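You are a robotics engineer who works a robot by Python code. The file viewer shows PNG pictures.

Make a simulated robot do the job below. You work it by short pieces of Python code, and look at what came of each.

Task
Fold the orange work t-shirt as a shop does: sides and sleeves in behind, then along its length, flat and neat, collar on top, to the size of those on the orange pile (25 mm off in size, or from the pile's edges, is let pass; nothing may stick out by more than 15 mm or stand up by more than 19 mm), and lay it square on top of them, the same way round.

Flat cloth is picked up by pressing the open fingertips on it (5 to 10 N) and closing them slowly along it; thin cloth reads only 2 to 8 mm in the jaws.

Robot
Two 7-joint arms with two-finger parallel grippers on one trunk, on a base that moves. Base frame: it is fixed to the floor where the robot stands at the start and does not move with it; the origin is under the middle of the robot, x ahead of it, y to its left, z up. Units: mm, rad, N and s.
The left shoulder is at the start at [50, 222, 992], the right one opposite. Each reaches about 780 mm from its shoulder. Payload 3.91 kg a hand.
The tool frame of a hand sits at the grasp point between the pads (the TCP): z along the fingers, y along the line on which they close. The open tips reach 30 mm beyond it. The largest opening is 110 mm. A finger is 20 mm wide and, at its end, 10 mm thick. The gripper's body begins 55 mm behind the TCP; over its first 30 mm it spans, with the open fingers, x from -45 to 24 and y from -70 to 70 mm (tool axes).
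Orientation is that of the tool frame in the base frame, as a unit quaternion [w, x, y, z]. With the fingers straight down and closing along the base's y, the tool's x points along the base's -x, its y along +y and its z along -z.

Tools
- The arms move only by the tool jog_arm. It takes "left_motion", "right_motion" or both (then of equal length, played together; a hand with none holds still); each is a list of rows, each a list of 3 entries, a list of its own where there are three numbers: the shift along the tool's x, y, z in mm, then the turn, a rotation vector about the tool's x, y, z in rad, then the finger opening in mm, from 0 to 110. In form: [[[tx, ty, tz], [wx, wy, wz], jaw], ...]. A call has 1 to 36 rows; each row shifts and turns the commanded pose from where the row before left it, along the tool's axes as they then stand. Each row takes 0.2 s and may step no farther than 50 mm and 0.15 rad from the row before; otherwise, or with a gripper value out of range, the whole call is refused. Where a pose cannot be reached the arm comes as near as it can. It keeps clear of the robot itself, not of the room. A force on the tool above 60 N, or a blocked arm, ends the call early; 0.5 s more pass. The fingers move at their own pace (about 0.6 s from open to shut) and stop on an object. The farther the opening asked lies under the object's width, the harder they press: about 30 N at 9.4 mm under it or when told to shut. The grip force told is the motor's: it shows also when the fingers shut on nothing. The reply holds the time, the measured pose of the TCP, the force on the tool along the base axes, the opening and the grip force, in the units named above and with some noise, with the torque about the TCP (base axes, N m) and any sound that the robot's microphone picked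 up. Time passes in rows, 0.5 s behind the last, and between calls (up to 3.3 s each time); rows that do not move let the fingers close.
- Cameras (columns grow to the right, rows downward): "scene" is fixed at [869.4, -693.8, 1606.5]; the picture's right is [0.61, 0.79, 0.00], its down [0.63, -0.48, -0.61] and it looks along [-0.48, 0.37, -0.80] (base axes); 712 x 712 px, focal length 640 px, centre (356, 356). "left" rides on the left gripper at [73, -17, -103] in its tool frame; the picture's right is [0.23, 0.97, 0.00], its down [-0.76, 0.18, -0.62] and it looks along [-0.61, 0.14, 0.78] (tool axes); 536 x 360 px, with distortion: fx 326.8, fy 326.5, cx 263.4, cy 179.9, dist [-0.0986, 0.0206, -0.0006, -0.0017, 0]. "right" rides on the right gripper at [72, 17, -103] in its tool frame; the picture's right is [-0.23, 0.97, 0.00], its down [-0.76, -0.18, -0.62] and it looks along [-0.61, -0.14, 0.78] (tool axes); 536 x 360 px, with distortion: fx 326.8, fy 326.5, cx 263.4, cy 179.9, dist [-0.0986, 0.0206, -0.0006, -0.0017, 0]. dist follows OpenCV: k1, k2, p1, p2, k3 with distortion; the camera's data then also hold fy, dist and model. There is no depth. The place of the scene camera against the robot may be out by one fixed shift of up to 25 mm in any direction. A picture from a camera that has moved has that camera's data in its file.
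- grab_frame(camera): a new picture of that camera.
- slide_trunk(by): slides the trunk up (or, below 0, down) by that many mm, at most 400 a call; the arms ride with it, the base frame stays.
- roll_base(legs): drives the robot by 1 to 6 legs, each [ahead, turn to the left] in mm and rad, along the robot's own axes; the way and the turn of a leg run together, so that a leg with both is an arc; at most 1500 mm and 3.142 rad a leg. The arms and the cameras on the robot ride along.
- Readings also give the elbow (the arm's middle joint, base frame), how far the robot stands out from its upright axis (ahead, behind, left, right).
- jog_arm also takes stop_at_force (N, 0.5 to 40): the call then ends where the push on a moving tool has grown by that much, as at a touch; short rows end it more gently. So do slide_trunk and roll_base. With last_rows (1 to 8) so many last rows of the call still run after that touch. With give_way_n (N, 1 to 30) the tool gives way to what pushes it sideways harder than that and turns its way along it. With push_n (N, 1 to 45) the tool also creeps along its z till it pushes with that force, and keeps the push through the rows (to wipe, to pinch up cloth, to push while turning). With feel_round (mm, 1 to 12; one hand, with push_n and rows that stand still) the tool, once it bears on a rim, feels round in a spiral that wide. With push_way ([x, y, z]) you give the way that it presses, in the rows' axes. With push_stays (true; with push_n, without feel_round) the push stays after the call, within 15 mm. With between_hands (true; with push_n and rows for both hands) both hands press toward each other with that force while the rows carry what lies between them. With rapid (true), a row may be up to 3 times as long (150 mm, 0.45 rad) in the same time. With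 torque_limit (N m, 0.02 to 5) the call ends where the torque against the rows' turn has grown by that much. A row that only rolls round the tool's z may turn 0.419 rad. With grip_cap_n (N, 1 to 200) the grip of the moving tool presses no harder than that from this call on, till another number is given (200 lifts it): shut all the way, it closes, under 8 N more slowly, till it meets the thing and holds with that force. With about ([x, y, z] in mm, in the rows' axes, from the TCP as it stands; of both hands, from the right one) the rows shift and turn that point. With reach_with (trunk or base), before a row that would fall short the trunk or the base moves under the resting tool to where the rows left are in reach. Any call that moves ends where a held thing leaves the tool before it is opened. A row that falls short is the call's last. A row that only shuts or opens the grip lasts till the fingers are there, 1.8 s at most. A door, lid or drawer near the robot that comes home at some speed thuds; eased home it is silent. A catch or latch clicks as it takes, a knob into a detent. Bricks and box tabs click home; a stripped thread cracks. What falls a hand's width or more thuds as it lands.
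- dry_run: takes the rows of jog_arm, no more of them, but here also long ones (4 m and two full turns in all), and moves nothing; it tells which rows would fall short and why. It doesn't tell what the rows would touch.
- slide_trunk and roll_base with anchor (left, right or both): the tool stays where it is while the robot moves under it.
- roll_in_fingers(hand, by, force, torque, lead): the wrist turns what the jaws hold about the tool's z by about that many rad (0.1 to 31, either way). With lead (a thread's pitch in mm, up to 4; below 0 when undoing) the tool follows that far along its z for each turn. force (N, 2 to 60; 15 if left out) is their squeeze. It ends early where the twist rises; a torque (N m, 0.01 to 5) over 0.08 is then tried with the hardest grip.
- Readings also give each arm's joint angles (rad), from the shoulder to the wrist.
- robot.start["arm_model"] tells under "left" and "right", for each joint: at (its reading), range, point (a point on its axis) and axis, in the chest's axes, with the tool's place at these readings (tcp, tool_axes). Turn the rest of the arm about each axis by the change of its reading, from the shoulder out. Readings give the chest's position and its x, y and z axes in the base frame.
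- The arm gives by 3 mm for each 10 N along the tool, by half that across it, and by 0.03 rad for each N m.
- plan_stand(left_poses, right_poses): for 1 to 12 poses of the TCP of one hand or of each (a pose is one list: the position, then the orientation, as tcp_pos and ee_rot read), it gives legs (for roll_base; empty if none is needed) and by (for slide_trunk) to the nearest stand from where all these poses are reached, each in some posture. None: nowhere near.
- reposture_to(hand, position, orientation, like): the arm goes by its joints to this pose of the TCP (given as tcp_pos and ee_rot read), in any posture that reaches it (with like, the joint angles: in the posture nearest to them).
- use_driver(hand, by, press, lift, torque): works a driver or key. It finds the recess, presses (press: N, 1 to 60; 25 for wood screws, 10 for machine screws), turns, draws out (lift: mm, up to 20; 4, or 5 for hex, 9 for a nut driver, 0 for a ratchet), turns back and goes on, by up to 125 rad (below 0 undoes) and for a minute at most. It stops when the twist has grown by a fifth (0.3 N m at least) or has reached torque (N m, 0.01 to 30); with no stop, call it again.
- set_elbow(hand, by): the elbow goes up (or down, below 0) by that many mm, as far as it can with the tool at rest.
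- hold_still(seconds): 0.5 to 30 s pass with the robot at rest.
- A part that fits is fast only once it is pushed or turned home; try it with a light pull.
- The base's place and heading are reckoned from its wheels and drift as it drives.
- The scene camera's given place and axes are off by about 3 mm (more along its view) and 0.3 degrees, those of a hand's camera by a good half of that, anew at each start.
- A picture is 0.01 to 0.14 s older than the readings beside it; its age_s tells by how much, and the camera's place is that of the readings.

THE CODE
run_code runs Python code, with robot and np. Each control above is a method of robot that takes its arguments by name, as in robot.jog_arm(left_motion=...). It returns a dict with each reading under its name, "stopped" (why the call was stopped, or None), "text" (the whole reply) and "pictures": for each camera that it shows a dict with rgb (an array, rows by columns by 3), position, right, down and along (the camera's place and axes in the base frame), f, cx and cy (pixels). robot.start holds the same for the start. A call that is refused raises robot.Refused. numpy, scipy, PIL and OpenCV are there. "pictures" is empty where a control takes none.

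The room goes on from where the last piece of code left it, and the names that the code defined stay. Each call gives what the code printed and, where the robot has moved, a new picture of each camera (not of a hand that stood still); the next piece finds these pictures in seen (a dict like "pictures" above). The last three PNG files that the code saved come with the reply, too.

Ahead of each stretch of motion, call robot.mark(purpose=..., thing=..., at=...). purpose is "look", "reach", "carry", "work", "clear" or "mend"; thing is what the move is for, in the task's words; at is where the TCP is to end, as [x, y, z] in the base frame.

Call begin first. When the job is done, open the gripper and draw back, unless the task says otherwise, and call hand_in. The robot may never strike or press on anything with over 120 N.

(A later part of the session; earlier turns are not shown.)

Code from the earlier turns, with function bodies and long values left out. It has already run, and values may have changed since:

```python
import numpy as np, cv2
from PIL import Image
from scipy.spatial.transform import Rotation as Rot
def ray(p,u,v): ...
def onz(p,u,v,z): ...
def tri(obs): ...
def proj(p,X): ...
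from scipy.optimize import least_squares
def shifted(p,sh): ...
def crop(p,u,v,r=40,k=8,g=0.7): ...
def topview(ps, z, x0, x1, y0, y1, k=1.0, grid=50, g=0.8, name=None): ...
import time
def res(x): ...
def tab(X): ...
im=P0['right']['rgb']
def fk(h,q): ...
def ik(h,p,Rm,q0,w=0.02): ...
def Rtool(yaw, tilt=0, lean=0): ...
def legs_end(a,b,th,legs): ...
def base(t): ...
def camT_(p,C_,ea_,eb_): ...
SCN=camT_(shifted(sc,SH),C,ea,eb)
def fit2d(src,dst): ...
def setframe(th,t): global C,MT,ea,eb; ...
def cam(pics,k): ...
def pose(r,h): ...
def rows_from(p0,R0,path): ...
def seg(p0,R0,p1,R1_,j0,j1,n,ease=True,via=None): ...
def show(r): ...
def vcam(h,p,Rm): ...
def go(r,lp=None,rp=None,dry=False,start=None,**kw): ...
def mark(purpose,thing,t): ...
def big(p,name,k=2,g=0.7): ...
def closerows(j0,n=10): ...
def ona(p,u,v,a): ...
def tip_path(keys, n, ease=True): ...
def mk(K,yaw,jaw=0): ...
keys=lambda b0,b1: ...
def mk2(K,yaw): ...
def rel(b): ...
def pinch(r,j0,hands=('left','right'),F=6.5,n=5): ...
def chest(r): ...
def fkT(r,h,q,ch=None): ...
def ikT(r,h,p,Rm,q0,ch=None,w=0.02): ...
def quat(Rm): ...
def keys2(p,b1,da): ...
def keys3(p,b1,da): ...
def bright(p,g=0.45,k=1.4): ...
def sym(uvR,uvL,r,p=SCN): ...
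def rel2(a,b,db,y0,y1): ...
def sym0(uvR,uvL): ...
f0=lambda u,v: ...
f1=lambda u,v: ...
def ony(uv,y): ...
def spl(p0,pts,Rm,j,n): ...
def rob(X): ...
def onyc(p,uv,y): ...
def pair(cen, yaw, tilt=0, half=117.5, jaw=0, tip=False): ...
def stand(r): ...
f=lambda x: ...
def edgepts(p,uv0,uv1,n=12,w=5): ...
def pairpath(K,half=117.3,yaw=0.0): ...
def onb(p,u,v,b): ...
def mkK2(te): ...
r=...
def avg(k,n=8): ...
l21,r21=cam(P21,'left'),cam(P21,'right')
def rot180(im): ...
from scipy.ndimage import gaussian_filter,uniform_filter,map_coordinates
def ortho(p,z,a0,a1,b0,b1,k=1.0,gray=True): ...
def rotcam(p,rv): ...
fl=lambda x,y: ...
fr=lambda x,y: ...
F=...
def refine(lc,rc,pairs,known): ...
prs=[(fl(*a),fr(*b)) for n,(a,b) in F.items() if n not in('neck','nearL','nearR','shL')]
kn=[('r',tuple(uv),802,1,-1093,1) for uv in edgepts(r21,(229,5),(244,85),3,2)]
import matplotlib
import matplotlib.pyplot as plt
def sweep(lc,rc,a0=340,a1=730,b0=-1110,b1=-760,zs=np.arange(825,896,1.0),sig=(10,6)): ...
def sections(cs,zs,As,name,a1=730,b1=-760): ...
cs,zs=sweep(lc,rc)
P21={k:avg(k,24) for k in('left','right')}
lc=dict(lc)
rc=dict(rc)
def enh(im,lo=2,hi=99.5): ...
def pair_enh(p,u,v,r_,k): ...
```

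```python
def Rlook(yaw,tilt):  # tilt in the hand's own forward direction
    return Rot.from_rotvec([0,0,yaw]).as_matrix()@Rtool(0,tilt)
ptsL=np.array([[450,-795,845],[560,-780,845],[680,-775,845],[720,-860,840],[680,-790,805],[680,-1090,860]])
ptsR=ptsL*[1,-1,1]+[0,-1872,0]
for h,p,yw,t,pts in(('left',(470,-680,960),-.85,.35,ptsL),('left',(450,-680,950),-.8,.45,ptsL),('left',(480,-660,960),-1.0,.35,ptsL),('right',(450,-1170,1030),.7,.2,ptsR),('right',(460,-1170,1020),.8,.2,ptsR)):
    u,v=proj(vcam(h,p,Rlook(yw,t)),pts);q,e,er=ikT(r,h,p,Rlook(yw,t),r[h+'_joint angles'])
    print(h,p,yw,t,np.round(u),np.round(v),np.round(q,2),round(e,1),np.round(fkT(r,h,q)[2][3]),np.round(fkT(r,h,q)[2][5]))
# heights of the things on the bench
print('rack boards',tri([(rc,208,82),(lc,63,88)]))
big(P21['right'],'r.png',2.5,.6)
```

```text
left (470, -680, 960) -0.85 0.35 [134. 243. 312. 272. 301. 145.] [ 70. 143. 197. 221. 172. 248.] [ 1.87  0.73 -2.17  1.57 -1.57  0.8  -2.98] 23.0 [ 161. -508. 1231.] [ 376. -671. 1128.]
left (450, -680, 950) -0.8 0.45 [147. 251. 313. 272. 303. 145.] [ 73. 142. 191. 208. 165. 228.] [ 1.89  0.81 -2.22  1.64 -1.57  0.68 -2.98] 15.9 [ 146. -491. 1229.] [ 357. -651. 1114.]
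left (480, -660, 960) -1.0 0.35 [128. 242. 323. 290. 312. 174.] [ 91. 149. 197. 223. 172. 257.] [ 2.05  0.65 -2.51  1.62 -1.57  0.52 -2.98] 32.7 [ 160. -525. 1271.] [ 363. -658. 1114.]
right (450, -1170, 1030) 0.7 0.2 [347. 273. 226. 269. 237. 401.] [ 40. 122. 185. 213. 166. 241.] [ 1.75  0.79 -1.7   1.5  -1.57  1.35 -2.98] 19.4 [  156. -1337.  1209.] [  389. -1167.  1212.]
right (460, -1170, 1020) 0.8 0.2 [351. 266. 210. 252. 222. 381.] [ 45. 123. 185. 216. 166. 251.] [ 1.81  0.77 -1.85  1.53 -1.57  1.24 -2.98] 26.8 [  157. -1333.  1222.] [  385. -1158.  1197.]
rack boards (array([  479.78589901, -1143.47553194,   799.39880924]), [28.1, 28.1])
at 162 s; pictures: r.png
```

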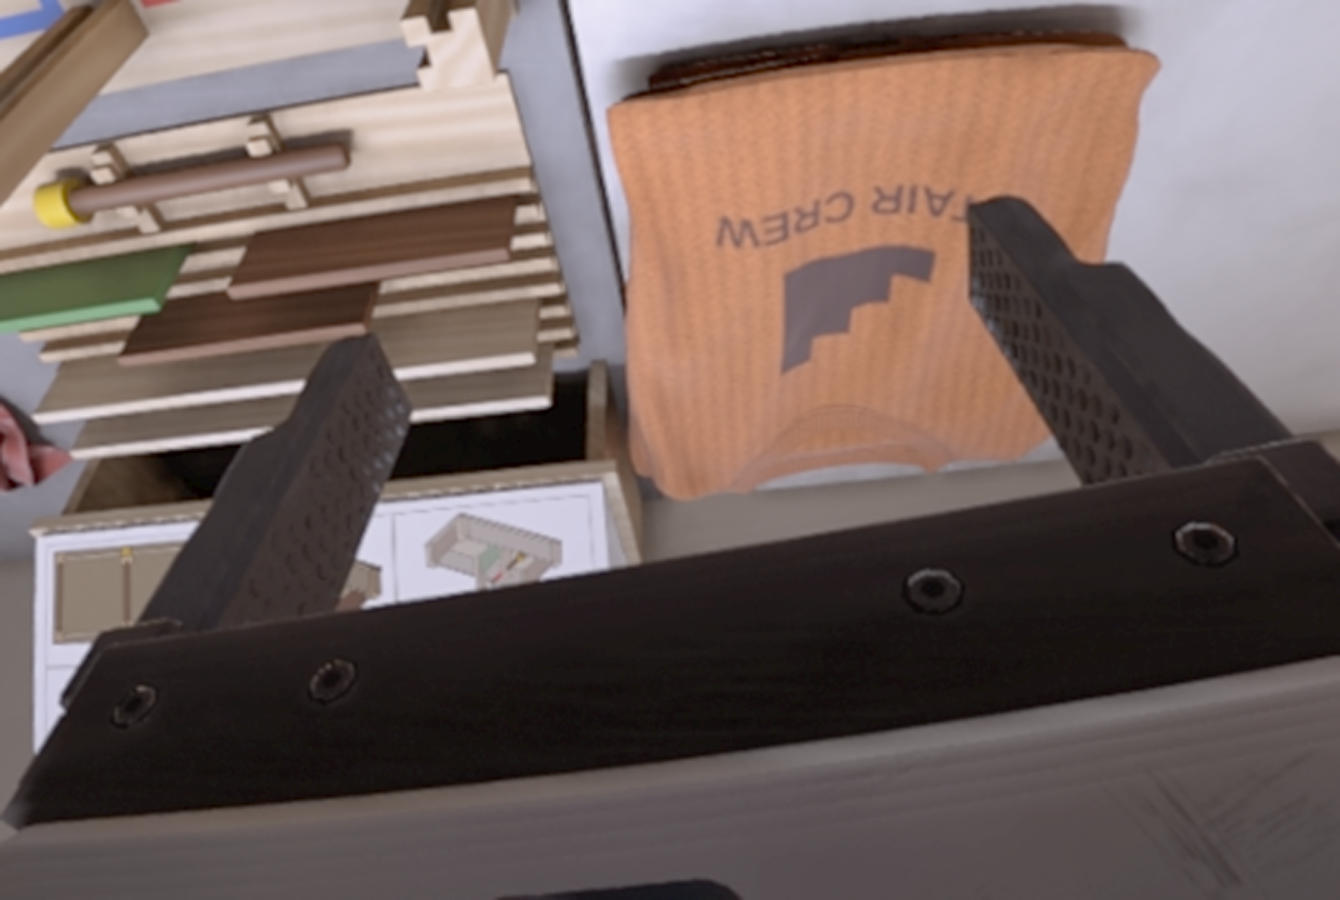

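```python
pl,Rl=pose(r,'left');pr,Rr_=pose(r,'right')
TL=((465,-690,965),Rlook(-.38,.4));TR=((440,-1160,1040),Rlook(.38,.22))
for h,(p,Rm),pts in(('left',TL,ptsL),('right',TR,ptsR)):
    u,v=proj(vcam(h,p,Rm),pts);print(np.round(u),np.round(v))
lp=seg(pl,Rl,*TL,110,110,11);rp=seg(pr,Rr_,*TR,110,110,11)
d=go(r,lp,rp,dry=True)
if 'every row' in d['text']:
    mark("look","far corners of the folded t-shirt",TL[0])
    r=go(r,lp,rp);show(r)
    P22={k:avg(k,12) for k in('left','right')};R22=r
    Image.fromarray(np.vstack([rot180(bright(P22['left'],.55,2.4))[250:],rot180(bright(P22['right'],.55,2.4))[250:]])).save('c.png')
```

```text
[109. 192. 231. 179. 224.  16.] [ -8. 109. 177. 189. 150. 188.]
[346. 299. 275. 325. 283. 475.] [  8. 107. 177. 195. 157. 198.]
every row is in reach
t 165.2 stopped None
left [ 464.5 -688.8  965.5] z [ 0.37 -0.14 -0.92] y [0.37 0.93 0.  ] F [-2.   1.6 -1.6] gap 109.9 0.1 q [1.836, 0.728, -2.089, 1.468, -1.471, 0.876, -2.798] elb [ 164. -511. 1223.]
right [  439.7 -1161.1  1039.8] z [ 0.21  0.08 -0.97] y [-0.37  0.93 -0.  ] F [-1.1  0.2  0.3] gap 109.9 0.1 q [1.967, 0.73, -2.018, 1.422, -1.307, 1.229, -2.897] elb [  155. -1325.  1254.]
chest [-114.6 -917.5 1171.9]
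["left joints allow a turn about the tool's z of: [0.175, -5.934]", "right joints allow a turn about the tool's z of: [5.934, 0.0]"]
at 165 s; pictures: scene, right, left, c.png
```

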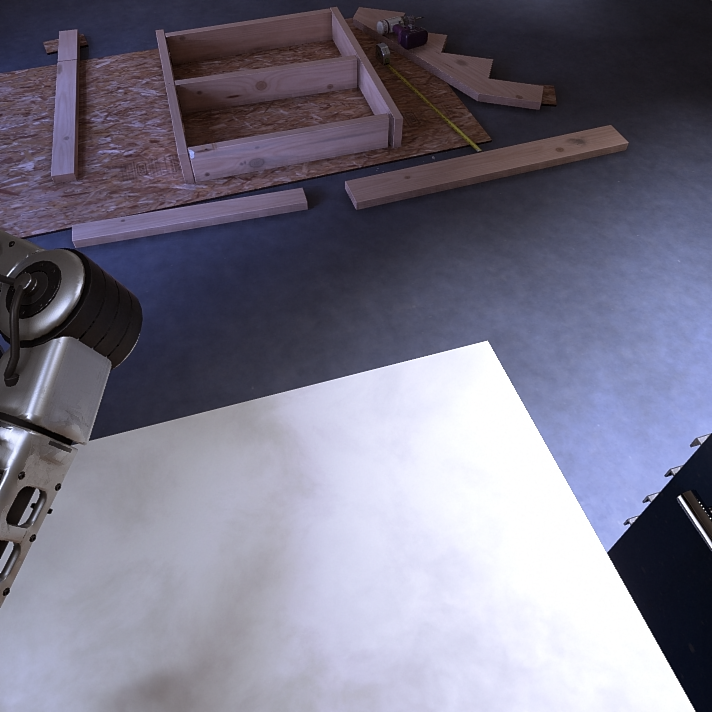

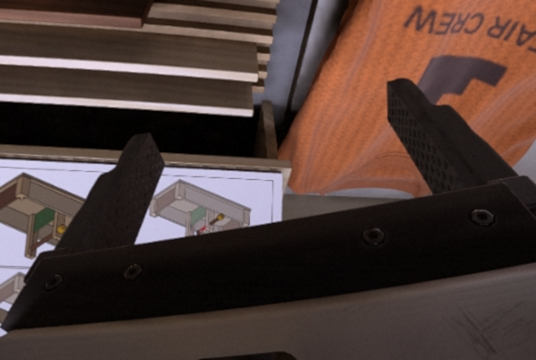

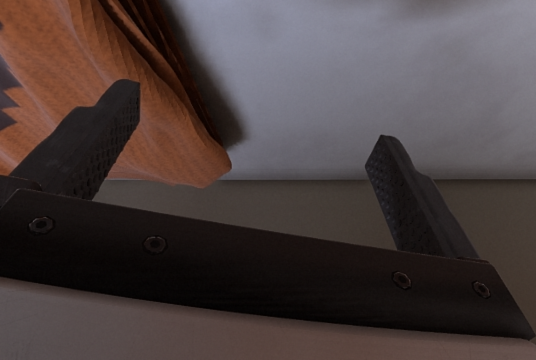

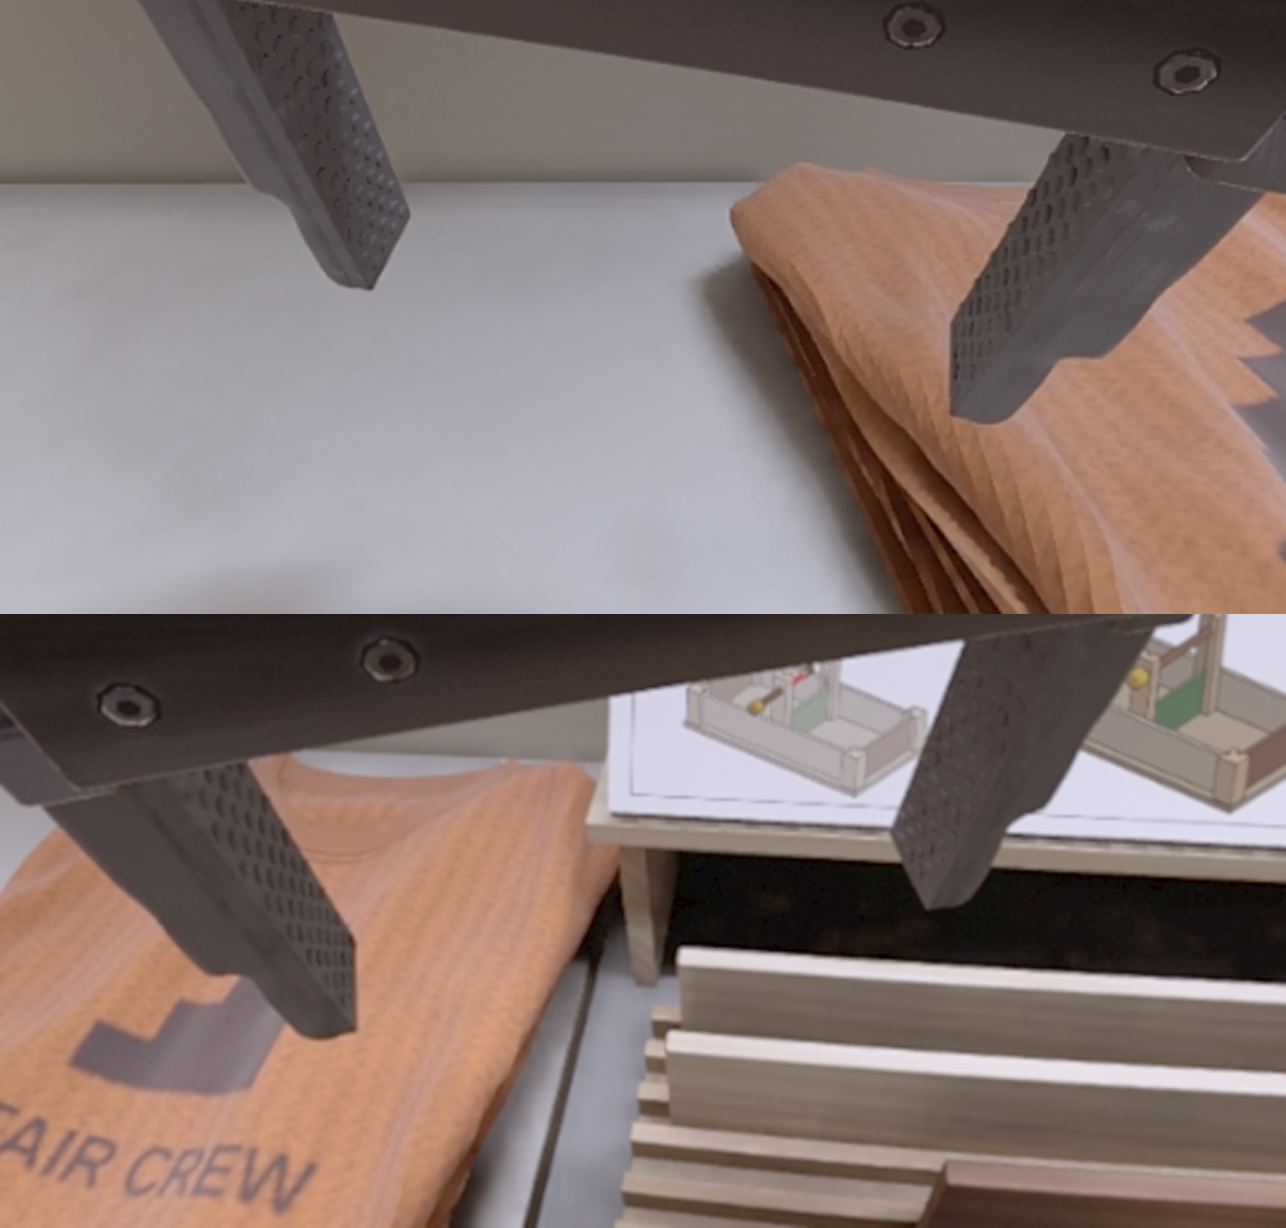

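```python
l22,r22=cam(P22,'left'),cam(P22,'right')
Image.fromarray(np.hstack([rot180(crop(l22,165,100,100,4,.5)),rot180(crop(r22,330,100,100,4,.5))])).save('c.png')
print('left corner',tri([(l22,231,166),(lc,245+55-167/6,155+55-150/6)]),tri([(l22,201,188),(lc,245+55-295/6,155+55-82/6)]))
print('right shoulder',tri([(r22,296,194),(rc,285+55-(1060-660)/6,160+55-92/6)]))
outs=[]
for z in(845,855):
    outs.append(np.hstack([topview([c],z,420,740,-860,-740,k=2.2,grid=20,g=.5) for c in(lc,l22)]+[topview([c],z,420,740,-1140,-1020,k=2.2,grid=20,g=.5) for c in(rc,r22)]))
Image.fromarray(np.vstack(outs)).save('t1.png')
```

```text
left corner (array([ 657.53967758, -767.78123915,  845.97015546]), [1.2, 1.2]) (array([ 677.85938253, -806.95570667,  863.26239289]), [1.3, 1.3])
right shoulder (array([  686.06069375, -1071.03188453,   867.25976587]), [0.6, 0.6])
at 165 s; pictures: c.png, t1.png
```

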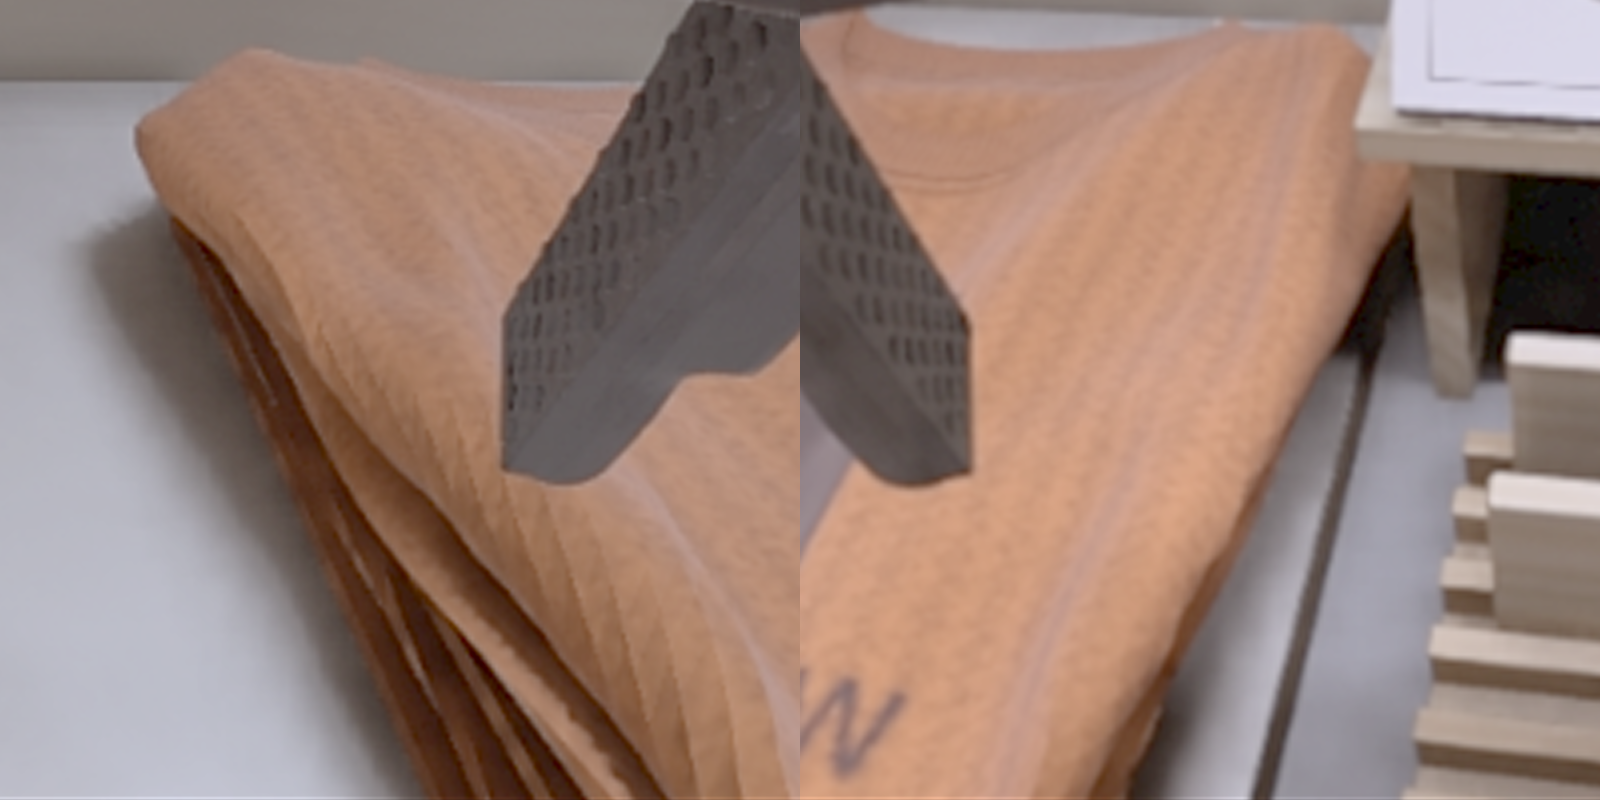

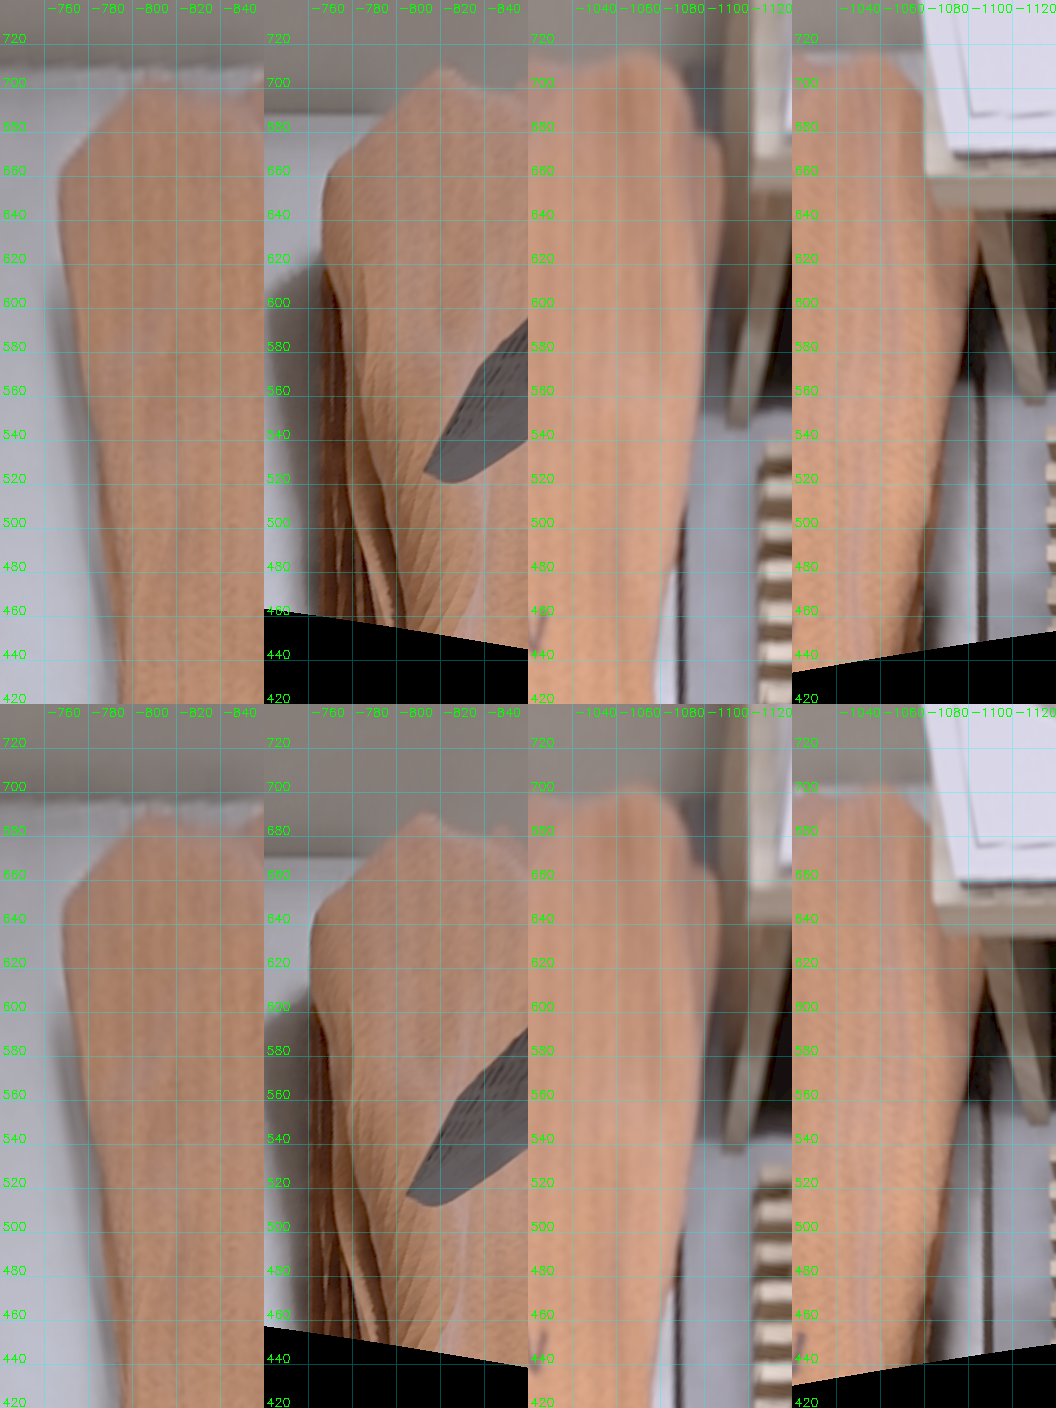

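```python
import shutil,os,importlib.util
print({c:shutil.which(c) for c in('gcc','cc','g++','clang','tcc')},os.cpu_count())
print({m:bool(importlib.util.find_spec(m)) for m in('numba','cffi','llvmlite','torch','jax')})
```

```text
{'gcc': None, 'cc': None, 'g++': None, 'clang': None, 'tcc': None} 2
{'numba': False, 'cffi': False, 'llvmlite': False, 'torch': False, 'jax': False}
at 165 s; pictures: none, as the robot has not moved
```

```python
src=r'''
import os
os.environ['OMP_NUM_THREADS']='1';os.environ['OPENBLAS_NUM_THREADS']='1'
import numpy as np,scipy.sparse as sp,cv2,pickle,time
from scipy.spatial import cKDTree
from scipy.spatial.transform import Rotation as Rot
from scipy.interpolate import PchipInterpolator
def mesh():
    nu=25;n1=10;n2=17
    us=np.linspace(-.248,.248,nu);top=np.interp(abs(us),[0,.05,.0827,.1,.208,.248],[.023,.016,0.002,.019,.058,.085])
    P=[];I=np.zeros((nu,n1+n2+1),int)
    for j,u in enumerate(us):
        vs=np.r_[np.linspace(top[j],.287,n1+1),np.linspace(.287,.70,n2+1)[1:]]
        for i,v in enumerate(vs): I[j,i]=len(P);P.append((u,v))
    grids=[I]
    for sg,j in((-1,0),(1,nu-1)):
        G=np.zeros((5,n1+1),int);G[0]=I[j,:n1+1]
        for k in range(1,5):
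            for i in range(n1+1):
                e=np.array([sg*.378,.172])*(1-i/n1)+np.array([sg*.294,.306])*i/n1
                G[k,i]=len(P);P.append(tuple(np.array(P[G[0,i]])*(1-k/4)+e*k/4))
        grids.append(G if sg>0 else G[::-1])
    T=[];dg=set()
    for G in grids:
        for j in range(G.shape[0]-1):
            for i in range(G.shape[1]-1):
                a,b,c,d=G[j,i],G[j+1,i],G[j+1,i+1],G[j,i+1]
                if (i+j)%2: T+=[(a,b,c),(a,c,d)];dg.add((min(a,c),max(a,c)))
                else: T+=[(a,b,d),(b,c,d)];dg.add((min(b,d),max(b,d)))
    return np.array(P),np.array(T),dg
def dot(a,b): return a[:,0]*b[:,0]+a[:,1]*b[:,1]+a[:,2]*b[:,2]
class Sim:
    def __init__(s,c=.018,ks=250,shear=.2,mut=.35,mucc=.6,mup=.6,th=.003,dt=5e-4):
        s.U,s.T,dg=mesh();U,T=s.U,s.T;N=len(U);s.N=N;s.dt=dt;s.mut,s.mucc,s.mup,s.th=mut,mucc,mup,th
        e1=U[T[:,1]]-U[T[:,0]];e2=U[T[:,2]]-U[T[:,0]];A=abs(e1[:,0]*e2[:,1]-e1[:,1]*e2[:,0])/2
        rho=.36;m=np.bincount(T.ravel(),np.repeat(A,3)/3,N)*rho;s.w=m*9.81;s.m=np.maximum(m,1.7e-4)
        ed={}
        for t,tr in enumerate(T):
            for k in range(3): ed.setdefault((min(tr[k],tr[(k+1)%3]),max(tr[k],tr[(k+1)%3])),[]).append((t,tr[(k+2)%3]))
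        E=np.array(list(ed));s.E=E;s.L=np.linalg.norm(U[E[:,0]]-U[E[:,1]],axis=1);s.k=np.array([ks*(shear if e in dg else 1) for e in ed])
        ne=len(E);s.D=sp.csr_matrix((np.tile([1.,-1],ne),(np.repeat(np.arange(ne),2),E.ravel())),(ne,N));s.Dt=s.D.T.tocsr()
        B=rho*9.81*c**3;rows=[];cols=[];vals=[];wt=[];hn=[]
        cot=lambda a,b:(a@b)/abs(a[0]*b[1]-a[1]*b[0])
        for (i,j),ts in ed.items():
            if len(ts)<2: continue
            (t0,k),(t1,l)=ts;e=U[j]-U[i]
            c1,c2,c3,c4=cot(e,U[k]-U[i]),cot(e,U[l]-U[i]),cot(-e,U[k]-U[j]),cot(-e,U[l]-U[j])
            n=len(wt);rows+=[n]*4;cols+=[i,j,k,l];vals+=[c3+c4,c1+c2,-c1-c3,-c2-c4];wt.append(B/(A[t0]+A[t1]));hn.append(np.linalg.norm(e))
        s.K=sp.csr_matrix((vals,(rows,cols)),(len(wt),N));s.Kt=s.K.T.tocsr();s.wb=np.array(wt);s.hn=np.array(hn)
        # contact sample points: vertices and midpoints of the non-diagonal edges
        M=[e for e in ed if e not in dg];s.Si=np.r_[np.c_[np.arange(N),np.arange(N)],np.array(M)];s.SU=U[s.Si].mean(1);s.TU=U[T].mean(1)
        s.x=np.c_[U,np.zeros(N)];s.v=np.zeros((N,3));s.t=0;s.fs=np.zeros((2*len(s.Si),3));s.fg=np.zeros((N,3));s.cl={};s.pile=False;s.balls={};s.air=1.5
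    def contacts(s):
        x,T=s.x,s.T;X=x[s.Si].mean(1);Cn=x[T].mean(1)
        pr=cKDTree(X).sparse_distance_matrix(cKDTree(Cn),.019,output_type='ndarray');i,t=pr['i'],pr['j']
        du=s.SU[i]-s.TU[t];k=(du[:,0]**2+du[:,1]**2)>.030**2;i,t=i[k],t[k]
        a=x[T[:,0]];e1=x[T[:,1]]-a;e2=x[T[:,2]]-a;n=np.cross(e1,e2);n2=dot(n,n)+1e-20
        g1=np.cross(e2,n)/n2[:,None];g2=np.cross(n,e1)/n2[:,None];n/=np.sqrt(n2)[:,None]
        d=X[i]-a[t];h=dot(d,n[t]);k=abs(h)<s.th+.003;i,t,d,h=i[k],t[k],d[k],h[k]
        b1,b2=dot(d,g1[t]),dot(d,g2[t]);b=np.c_[1-b1-b2,b1,b2];k=b.min(1)>-.08;i,t,h,b=i[k],t[k],h[k],b[k]
        b=np.maximum(b,0);b/=b.sum(1)[:,None];nn=n[t]*np.sign(h)[:,None]
        vn=np.zeros_like(x)
        for q in range(3): vn[:,q]=np.bincount(T.ravel(),np.repeat(n[:,q],3),s.N)
        slot=2*i+(dot(nn,vn[s.Si[i]].sum(1))>0)
        o=np.lexsort((abs(h),slot));o=o[np.r_[True,np.diff(slot[o])>0]] if len(o) else o
        i,t,b,nn,slot=i[o],t[o],b[o],nn[o],slot[o];nc=len(i)
        s.C=sp.csr_matrix((np.c_[np.full((nc,2),.5),-b].ravel(),np.c_[s.Si[i],T[t]].ravel(),np.arange(0,5*nc+1,5)),(nc,s.N));s.Ct=s.C.T.tocsr()
        s.n=nn;s.slot=slot;s.f=s.fs[slot].copy()
    def env(s):
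        x=s.x;d=x[:,2]-s.th/2;n=np.zeros_like(x);n[:,2]=1;mu=np.full(s.N,s.mut)
        if s.pile:
            q=x-[.527,-.935,0];sg=np.sign(q);q=abs(q)-[.167-.008,.138-.008,.033-.008];qq=np.maximum(q,0);l=np.sqrt(dot(qq,qq))+1e-9;dd=l-.008-s.th/2;k=dd<d
            d=np.where(k,dd,d);n[k]=(qq*sg/l[:,None])[k];mu[k]=s.mup
            dd=.765-x[:,0];k=dd<d;d=np.where(k,dd,d);n[k]=[-1,0,0]
        s.en,s.ed0,s.emu=n,d-dot(n,x),mu
    def grab(s,name,idx,p,R=np.eye(3),loc=None):
        s.cl[name]=(np.array(idx),(s.x[idx]-p)@R if loc is None else loc)
    def run(s,dur,paths={},balls={}):
        dt=s.dt;nsub=10;m=s.m[:,None];nb=int(round(dur/dt/nsub))
        for blk in range(nb):
            s.contacts();s.env();tg=[]
            for name,(idx,loc) in s.cl.items():
                if name in paths:
                    p,R=paths[name]((blk+1)/nb);tg.append((idx,(p+loc@R.T-s.x[idx])/(dt*nsub)))
                else: tg.append((idx,0))
            bl=[]
            for f in balls.values():
                p0,r=f(blk/nb);p1,r=f((blk+1)/nb);X=s.x[s.Si].mean(1);k=np.where(np.linalg.norm(X-p0,axis=1)<r+.006)[0]
                if len(k): bl.append((s.Si[k],p0,(p1-p0)/(dt*nsub),r))
            for it in range(nsub):
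                x,v=s.x,s.v;e=s.D@x;l=np.sqrt(dot(e,e));st=l-s.L
                f=s.k*np.where(st>0,st,.3*st)+.012*dot(s.D@v,e)/l
                F=-(s.Dt@(e*(f/l)[:,None]))
                kx=s.K@(x+.004*v);q=np.minimum(dot(kx,kx)/(4*s.hn**2),.85);F-=s.Kt@(kx*(s.wb/(1-q))[:,None])
                F[:,2]-=s.w;F-=s.air*m*v
                if len(s.n):
                    rv=s.C@v;vn=dot(rv,s.n);pen=s.th-dot(s.C@x,s.n);fn=np.maximum(12*pen-.008*vn,0)*(pen>0)
                    ft=s.f-6*dt*rv;ft-=s.n*dot(ft,s.n)[:,None];ft*=np.minimum(1,s.mucc*fn/(np.sqrt(dot(ft,ft))+1e-12))[:,None];s.f=ft
                    F+=s.Ct@(ft+s.n*fn[:,None])
                pen=-(s.ed0+dot(s.en,x));fn=np.maximum(60*pen-.05*dot(v,s.en),0)*(pen>0)
                ft=s.fg-20*dt*v;ft-=s.en*dot(ft,s.en)[:,None];ft*=np.minimum(1,s.emu*fn/(np.sqrt(dot(ft,ft))+1e-12))[:,None];s.fg=ft;F+=ft+s.en*fn[:,None]
                for si,p0,bv,r in bl:
                    d=x[si].mean(1)-p0-bv*dt*it;l=np.sqrt(dot(d,d));n=d/l[:,None];fn=np.maximum(40*(r-l),0);rv=v[si].mean(1)-bv;rv-=n*dot(rv,n)[:,None]
                    ff=n*fn[:,None]-rv*np.minimum(.15,fn/(np.sqrt(dot(rv,rv))+1e-9))[:,None]
                    np.add.at(F,si[:,0],ff/2);np.add.at(F,si[:,1],ff/2)
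                v+=dt*F/m
                for idx,vv in tg: v[idx]=vv
                x+=dt*v
            s.fs[:]=0;s.fs[s.slot]=s.f;s.t+=dt*nsub
def path(keys,R0=np.eye(3)):
    # keys: a,b,z (mm, z over the table), optional rotation vector
    K=np.array([list(k)+[0]*(6-len(k)) for k in keys],float);d=np.r_[0,np.cumsum(np.linalg.norm(np.diff(K[:,:3],axis=0),axis=1)+60*np.linalg.norm(np.diff(K[:,3:],axis=0),axis=1)+1e-3)]
    f=PchipInterpolator(d/d[-1],K,axis=0)
    def g(u):
        k=f(.4*u+.6*(3*u*u-2*u**3));return k[:3]/1000,Rot.from_rotvec(k[3:]).as_matrix()@R0
    return g
def strip(s,half=.139,a0=.0,b0=-.935):
    # face up, collar toward +a, hem at a0
    u,v=s.U.T;au=abs(u);r=np.where(u>0,.008,.0055);m0=half-r;ang=np.clip((au-m0)/r,0,np.pi)
    y=np.where(au<m0,au,m0+r*np.sin(ang)-np.maximum(au-m0-np.pi*r,0));z=.018-r+r*np.cos(ang)
    s.x=np.c_[a0+.70-v,b0+np.sign(u)*y,z]
def draw(s,views=((0,90),(180,25),(90,15)),k=900,size=420,x=None):
    x=s.x if x is None else x;T=s.T;c=(x.max(0)+x.min(0))/2;ims=[]
    n=np.cross(x[T[:,1]]-x[T[:,0]],x[T[:,2]]-x[T[:,0]]);n/=np.linalg.norm(n,axis=1)[:,None]+1e-12
    col=np.where((abs(s.TU[:,0])<.14)[:,None],[240,140,70],np.where((s.TU[:,0]>0)[:,None],[120,200,120],[120,150,240])).astype(float);col[s.TU[:,1]>.362]*=.75
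    for az,el in views:
        az,el=np.radians([180 if el==90 else az,el]);w=np.array([np.cos(az)*np.cos(el),np.sin(az)*np.cos(el),np.sin(el)]);rt=np.array([-np.sin(az),np.cos(az),0]);up=np.cross(w,rt)
        pj=lambda X:(np.c_[(X-c)@rt,-(X-c)@up]*k+size/2)
        P=pj(x);im=np.full((size,size,3),235,np.uint8);L=w+.6*rt+.5*up;L/=np.linalg.norm(L)
        for t in np.argsort((x[T]@w).mean(1)): cv2.fillConvexPoly(im,(P[T[t]]*8).astype(np.int32),[int(q) for q in col[t]*(.35+.65*abs(n[t]@L))],cv2.LINE_8,3)
        if s.pile: cv2.polylines(im,[pj(np.array([[.36,-.797,.033],[.694,-.797,.033],[.694,-1.073,.033],[.36,-1.073,.033]])).astype(np.int32)],True,(0,0,0),1)
        ims.append(im)
    return np.vstack(ims)
def report(s,tag=''):
    x=s.x*1000;v=s.U[:,1];o=[]
    for lo,hi in((0,.13),(.18,.26),(.33,.39),(.5,.56),(.64,.71)):
        k=(v>=lo)&(v<hi);o.append('%d..%d(%d)'%(x[k,1].max(),x[k,1].min(),np.ptp(x[k,1])))
    k=(abs(s.U[:,0])<.13)&(v<.36)
    print(tag,'a %d..%d'%(x[:,0].min(),x[:,0].max()),' '.join(o),'zmax %.0f top med %.0f'%(x[:,2].max(),np.median(x[k,2])),flush=True)
def near(s,pts,r=.016):
    return np.where(np.min([np.linalg.norm(s.U-p,axis=1) for p in pts],0)<r)[0]
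'''
open('clothsim.py','w').write(src)
import importlib,sys
sys.path.insert(0,os.getcwd())
import clothsim as CS;importlib.reload(CS)
S=CS.Sim();CS.strip(S);t0_=time.time();S.run(.6);print(time.time()-t0_,S.N,len(S.n),abs(S.v).max());CS.report(S)
Image.fromarray(CS.draw(S,k=550)).save('c.png')
```

```text
1.0814502239227295 788 1692 0.012319588735648809
 a 0..697 -792..-1075(282) -792..-1074(282) -792..-1074(281) -792..-1074(282) -792..-1075(282) zmax 13 top med 6
at 165 s; pictures: c.png
```

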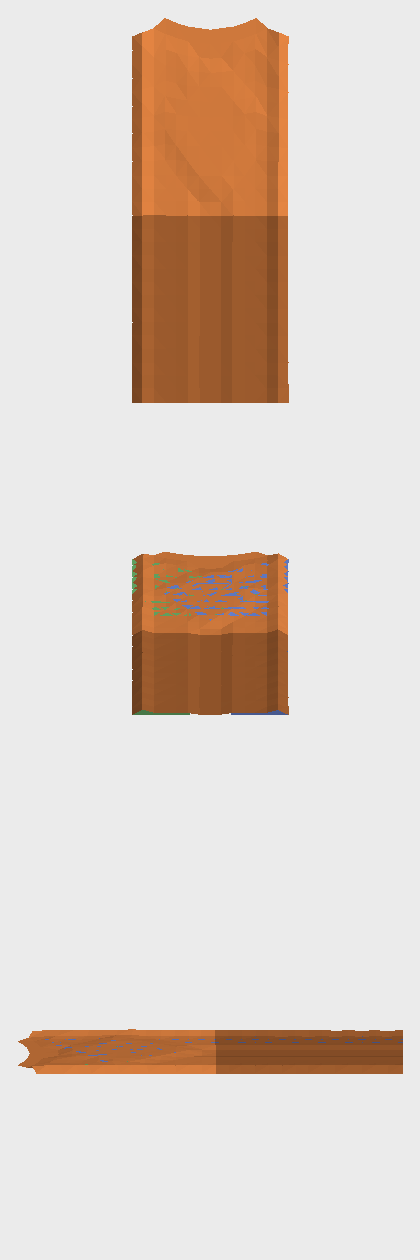

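```python
src2=r'''
from clothsim import *
def morph(s,name,idx,loc1,p,dur=.6,n=12):
    loc0=s.x[idx]-p
    for i in range(n):
        u=(i+1)/n;l=loc0+(loc1-loc0)*u;l[:,2]=loc0[:,2]+(loc1[:,2]-loc0[:,2])*np.sqrt(1-(1-u)**2)
        s.cl[name]=(idx,l)
        for j in range(int(dur/n/.005)):
            cur=s.x[idx]-p;s.cl[name]=(idx,cur+(l-cur)/(int(dur/n/.005)-j));s.run(.005,{name:lambda u:(p,np.eye(3))})
def crease_pinch(s,ub=(.1033,.124),uf=(.1653,),vc=.3599):
    U=s.U;idx=[];loc=[];k=near(s,[(0,vc)],.005)[0];p=np.array([s.x[k,0],s.x[k,1],.005])
    for us,off,top in((ub,.0050,.027),(uf,.0018,.0235)):
        for u in us:
            for sg in(1,-1):
                for dv in(-1,0,1):
                    k=near(s,[(sg*u,vc+dv*.0243)],.005)[0];idx.append(k);loc.append([-dv*off,s.x[k,1]-p[1],top-(.0237 if dv else 0)])
    morph(s,'c',np.array(idx),np.array(loc),p);return p*1000
def lay_on_pile(s,p,ims=None):
    s.run(3,{'c':path([p,p+[0,0,380]])});s.run(.7);report(s,'hang')
    if ims is not None: ims.append(draw(s))
    s.pile=True;q=p+[0,0,380]
    s.run(4.5,{'c':path([q,(max(480,q[0]+1),-935,390,0,-.75,0),(630,-935,387,0,-1.17,0),(688,-935,380,0,-1.37,0),(702,-935,358,0,-1.43,0),(703,-935,312,0,-1.44,0)])});s.run(.5);report(s,'touch')
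    K=[(703,312,1.44),(680,306,1.41),(640,296,1.34),(574,258,1.2),(508,198,1.06),(439,123,.95),(400,74,.88),(381,49,.85)]
    s.run(5,{'c':path([(a,-935,z,0,-t,0) for a,z,t in K])});s.run(.3);s.cl={};s.run(.8);report(s,'laid')
    if ims is not None: ims.append(draw(s))
def base(**kw):
    pk={k:kw.pop(k) for k in('ub','uf') if k in kw}
    s=Sim(**kw);strip(s);s.run(.6);report(s,'strip');ims=[];p=crease_pinch(s,**pk);lay_on_pile(s,p,ims);return s,ims
'''
open('scen.py','w').write(src2)
import subprocess
def bg(name,code):
    open(name+'.py','w').write('from scen import *\nfrom PIL import Image\n'+code)
    return subprocess.Popen([sys.executable,name+'.py'],stdout=open(name+'.log','w'),stderr=subprocess.STDOUT)
def wait(ps,names,tmax=100):
    t=time.time()
    while time.time()-t<tmax and any(p.poll() is None for p in ps): time.sleep(1)
    for n in names: print('==',n);print(open(n+'.log').read())
    print([p.poll() for p in ps])
ps=[bg('j%d'%i,"s,ims=base(%s);pickle.dump(s,open('s%d.pk','wb'));Image.fromarray(np.hstack(ims)).save('j%d.jpg',quality=92)"%(kw,i,i)) for i,kw in enumerate(("c=.025,shear=.2","c=.025,shear=.03"))]
wait(ps,['j0','j1'])
def showj(ns,name='c.png'): Image.fromarray(np.hstack([np.array(Image.open(n+'.jpg')) for n in ns])).save(name)
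if all(p.poll()==0 for p in ps): showj(['j0','j1'])
```

```text
== j0
strip a 0..697 -796..-1073(277) -797..-1070(273) -797..-1070(272) -798..-1069(271) -798..-1069(271) zmax 29 top med 7
hang a 266..398 -763..-1103(340) -783..-1084(301) -794..-1073(278) -787..-1079(292) -780..-1086(306) zmax 412 top med 247
touch a 652..765 -753..-1116(362) -780..-1089(309) -795..-1074(279) -779..-1089(309) -768..-1100(332) zmax 323 top med 180
laid a 361..714 -751..-1114(363) -777..-1090(312) -790..-1079(289) -778..-1090(312) -768..-1100(331) zmax 70 top med 46

== j1
strip a 0..697 -795..-1073(277) -796..-1071(274) -797..-1070(272) -797..-1069(272) -798..-1069(271) zmax 31 top med 7
hang a 272..410 -750..-1118(368) -779..-1089(309) -794..-1072(277) -782..-1085(302) -769..-1098(328) zmax 412 top med 245
touch a 646..765 -739..-1130(391) -770..-1099(328) -795..-1074(279) -779..-1090(310) -753..-1116(363) zmax 319 top med 177
laid a 384..735 -735..-1134(398) -764..-1106(341) -790..-1079(289) -775..-1094(318) -751..-1118(366) zmax 78 top med 43

[0, 0]
at 165 s; pictures: c.png
```

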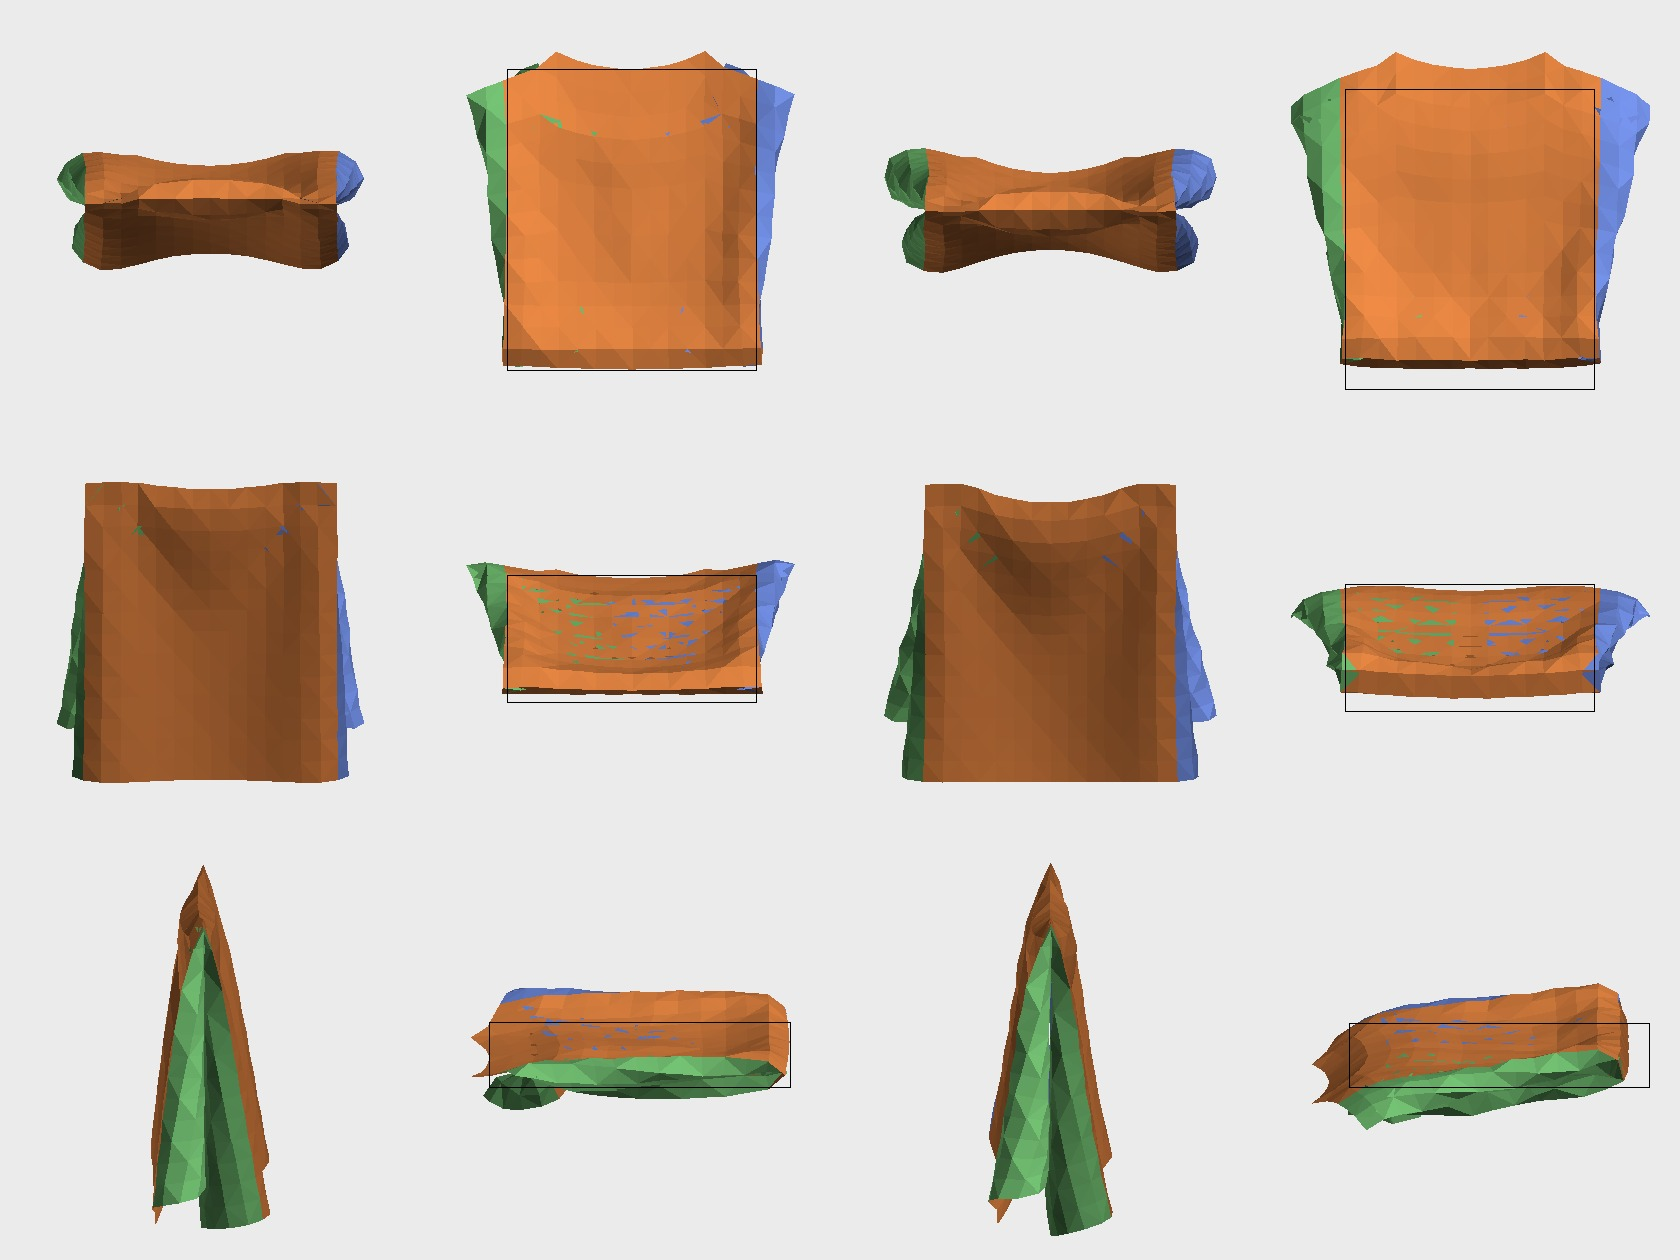

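```python
kws=("c=.021,shear=.7","c=.018,shear=.4")
ps=[bg('j%d'%i,"s,ims=base(%s);pickle.dump(s,open('s%d.pk','wb'));Image.fromarray(np.hstack(ims)).save('j%d.jpg',quality=92)"%(kw,i,i)) for i,kw in enumerate(kws)]
wait(ps,['j0','j1'])
for a_ in(70,80,90): print(a_,np.round(ona(SCN,362,385,a_)),np.round(ona(SCN,136,431,a_)))
```

```text
== j0
strip a 0..697 -792..-1075(282) -794..-1073(278) -795..-1072(277) -795..-1072(276) -796..-1072(276) zmax 23 top med 7
hang a 274..392 -778..-1091(313) -788..-1080(291) -793..-1074(281) -791..-1075(283) -786..-1080(294) zmax 412 top med 246
touch a 661..765 -758..-1114(356) -781..-1088(307) -793..-1075(281) -782..-1089(306) -769..-1100(331) zmax 323 top med 179
laid a 361..714 -761..-1104(342) -779..-1087(307) -790..-1078(288) -780..-1087(306) -769..-1098(329) zmax 79 top med 45

== j1
strip a 0..697 -792..-1075(282) -792..-1074(282) -792..-1074(281) -792..-1074(281) -792..-1074(281) zmax 12 top med 6
hang a 281..388 -776..-1094(317) -786..-1081(294) -792..-1074(282) -788..-1073(284) -780..-1079(298) zmax 412 top med 246
touch a 666..765 -758..-1110(351) -780..-1086(306) -793..-1075(282) -778..-1088(310) -762..-1099(336) zmax 324 top med 177
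laid a 355..710 -750..-1102(352) -774..-1090(316) -790..-1080(289) -775..-1088(313) -755..-1095(340) zmax 67 top med 44

[0, 0]
70 [  70. -234.  874.] [  70. -536.  900.]
80 [  80. -237.  889.] [  80. -533.  914.]
90 [  90. -240.  905.] [  90. -530.  929.]
at 165 s; pictures: none, as the robot has not moved
```

```python
pre='''
s=pickle.load(open('s0.pk','rb'));ims=[]
def snap(t): report(s,t);ims.append(draw(s,k=KK,size=330,views=((0,90),(130,30))))
KK=750
def fin(n): Image.fromarray(np.hstack(ims)).save(n+'.jpg',quality=92)
def grabm(name,pts,r=.012):
    idx=near(s,pts,r);p=s.x[idx].mean(0);s.grab(name,idx,p);return p*1000
'''
A=pre+'''
snap('start')
def ball(keys): 
    f=path(keys);return lambda u:(f(u)[0],.011)
def B(y0,y1): return {(sg,z,a):ball([(a,-935+sg*y0,z),(a,-935+sg*y1,z)]) for sg in(1,-1) for z in(44,56,68) for a in(600,640)}
s.run(2,balls=B(200,115));snap('pushed');s.run(1.5,balls=B(115,200));s.run(1);snap('released');fin('j0')
'''
B1=pre+'''
KK=430
p=grabm('c',[(-.0827,.012),(.0827,.012),(-.062,.012),(.062,.012)],.016)
R=lambda t:(0,-t,0)
up=[p,(640,-935,130,*R(.7)),(520,-935,255,*R(1.2)),(365,-935,355,*R(1.57))]
s.run(3.5,{'c':path(up)});snap('up')
dn=[up[-1],(230,-935,260,*R(1.8)),(110,-935,130,*R(2.1)),(15,-935,30,*R(2.5))]
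s.run(3.5,{'c':path(dn)});s.run(.4);snap('open');pickle.dump(s,open('open1.pk','wb'))
s.run(3.5,{'c':path(dn[::-1])});snap('up2')
s.run(3.5,{'c':path(up[::-1])});s.cl={};s.run(1);KK=750;snap('closed');fin('j1')
'''
ps=[bg('j0',A),bg('j1',B1)];wait(ps,['j0','j1'])
def showv(ns,name='c.png'):
    ims=[np.array(Image.open(n+'.jpg')) for n in ns];W=max(i.shape[1] for i in ims)
    Image.fromarray(np.vstack([np.pad(i,((0,0),(0,W-i.shape[1]),(0,0))) for i in ims])).save(name)
showv(['j0','j1'])
```

```text
== j0
start a 361..714 -761..-1104(342) -779..-1087(307) -790..-1078(288) -780..-1087(306) -769..-1098(329) zmax 79 top med 45
pushed a 361..709 -831..-1039(208) -803..-1065(262) -788..-1079(290) -795..-1074(279) -800..-1072(271) zmax 112 top med 47
released a 361..712 -778..-1100(321) -787..-1086(299) -789..-1078(288) -787..-1085(298) -781..-1099(318) zmax 94 top med 45

== j1
up a 329..700 -834..-1035(200) -805..-1065(259) -790..-1078(287) -783..-1084(300) -770..-1097(326) zmax 360 top med 169
open a 9..700 -826..-1057(231) -820..-1076(256) -791..-1079(288) -783..-1085(301) -769..-1096(326) zmax 62 top med 7
up2 a 302..700 -826..-1045(218) -811..-1075(263) -790..-1078(288) -784..-1086(301) -770..-1097(327) zmax 360 top med 173
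closed a 368..708 -813..-1052(238) -811..-1077(265) -789..-1079(290) -785..-1085(299) -770..-1096(326) zmax 111 top med 61

[0, 0]
at 165 s; pictures: c.png
```

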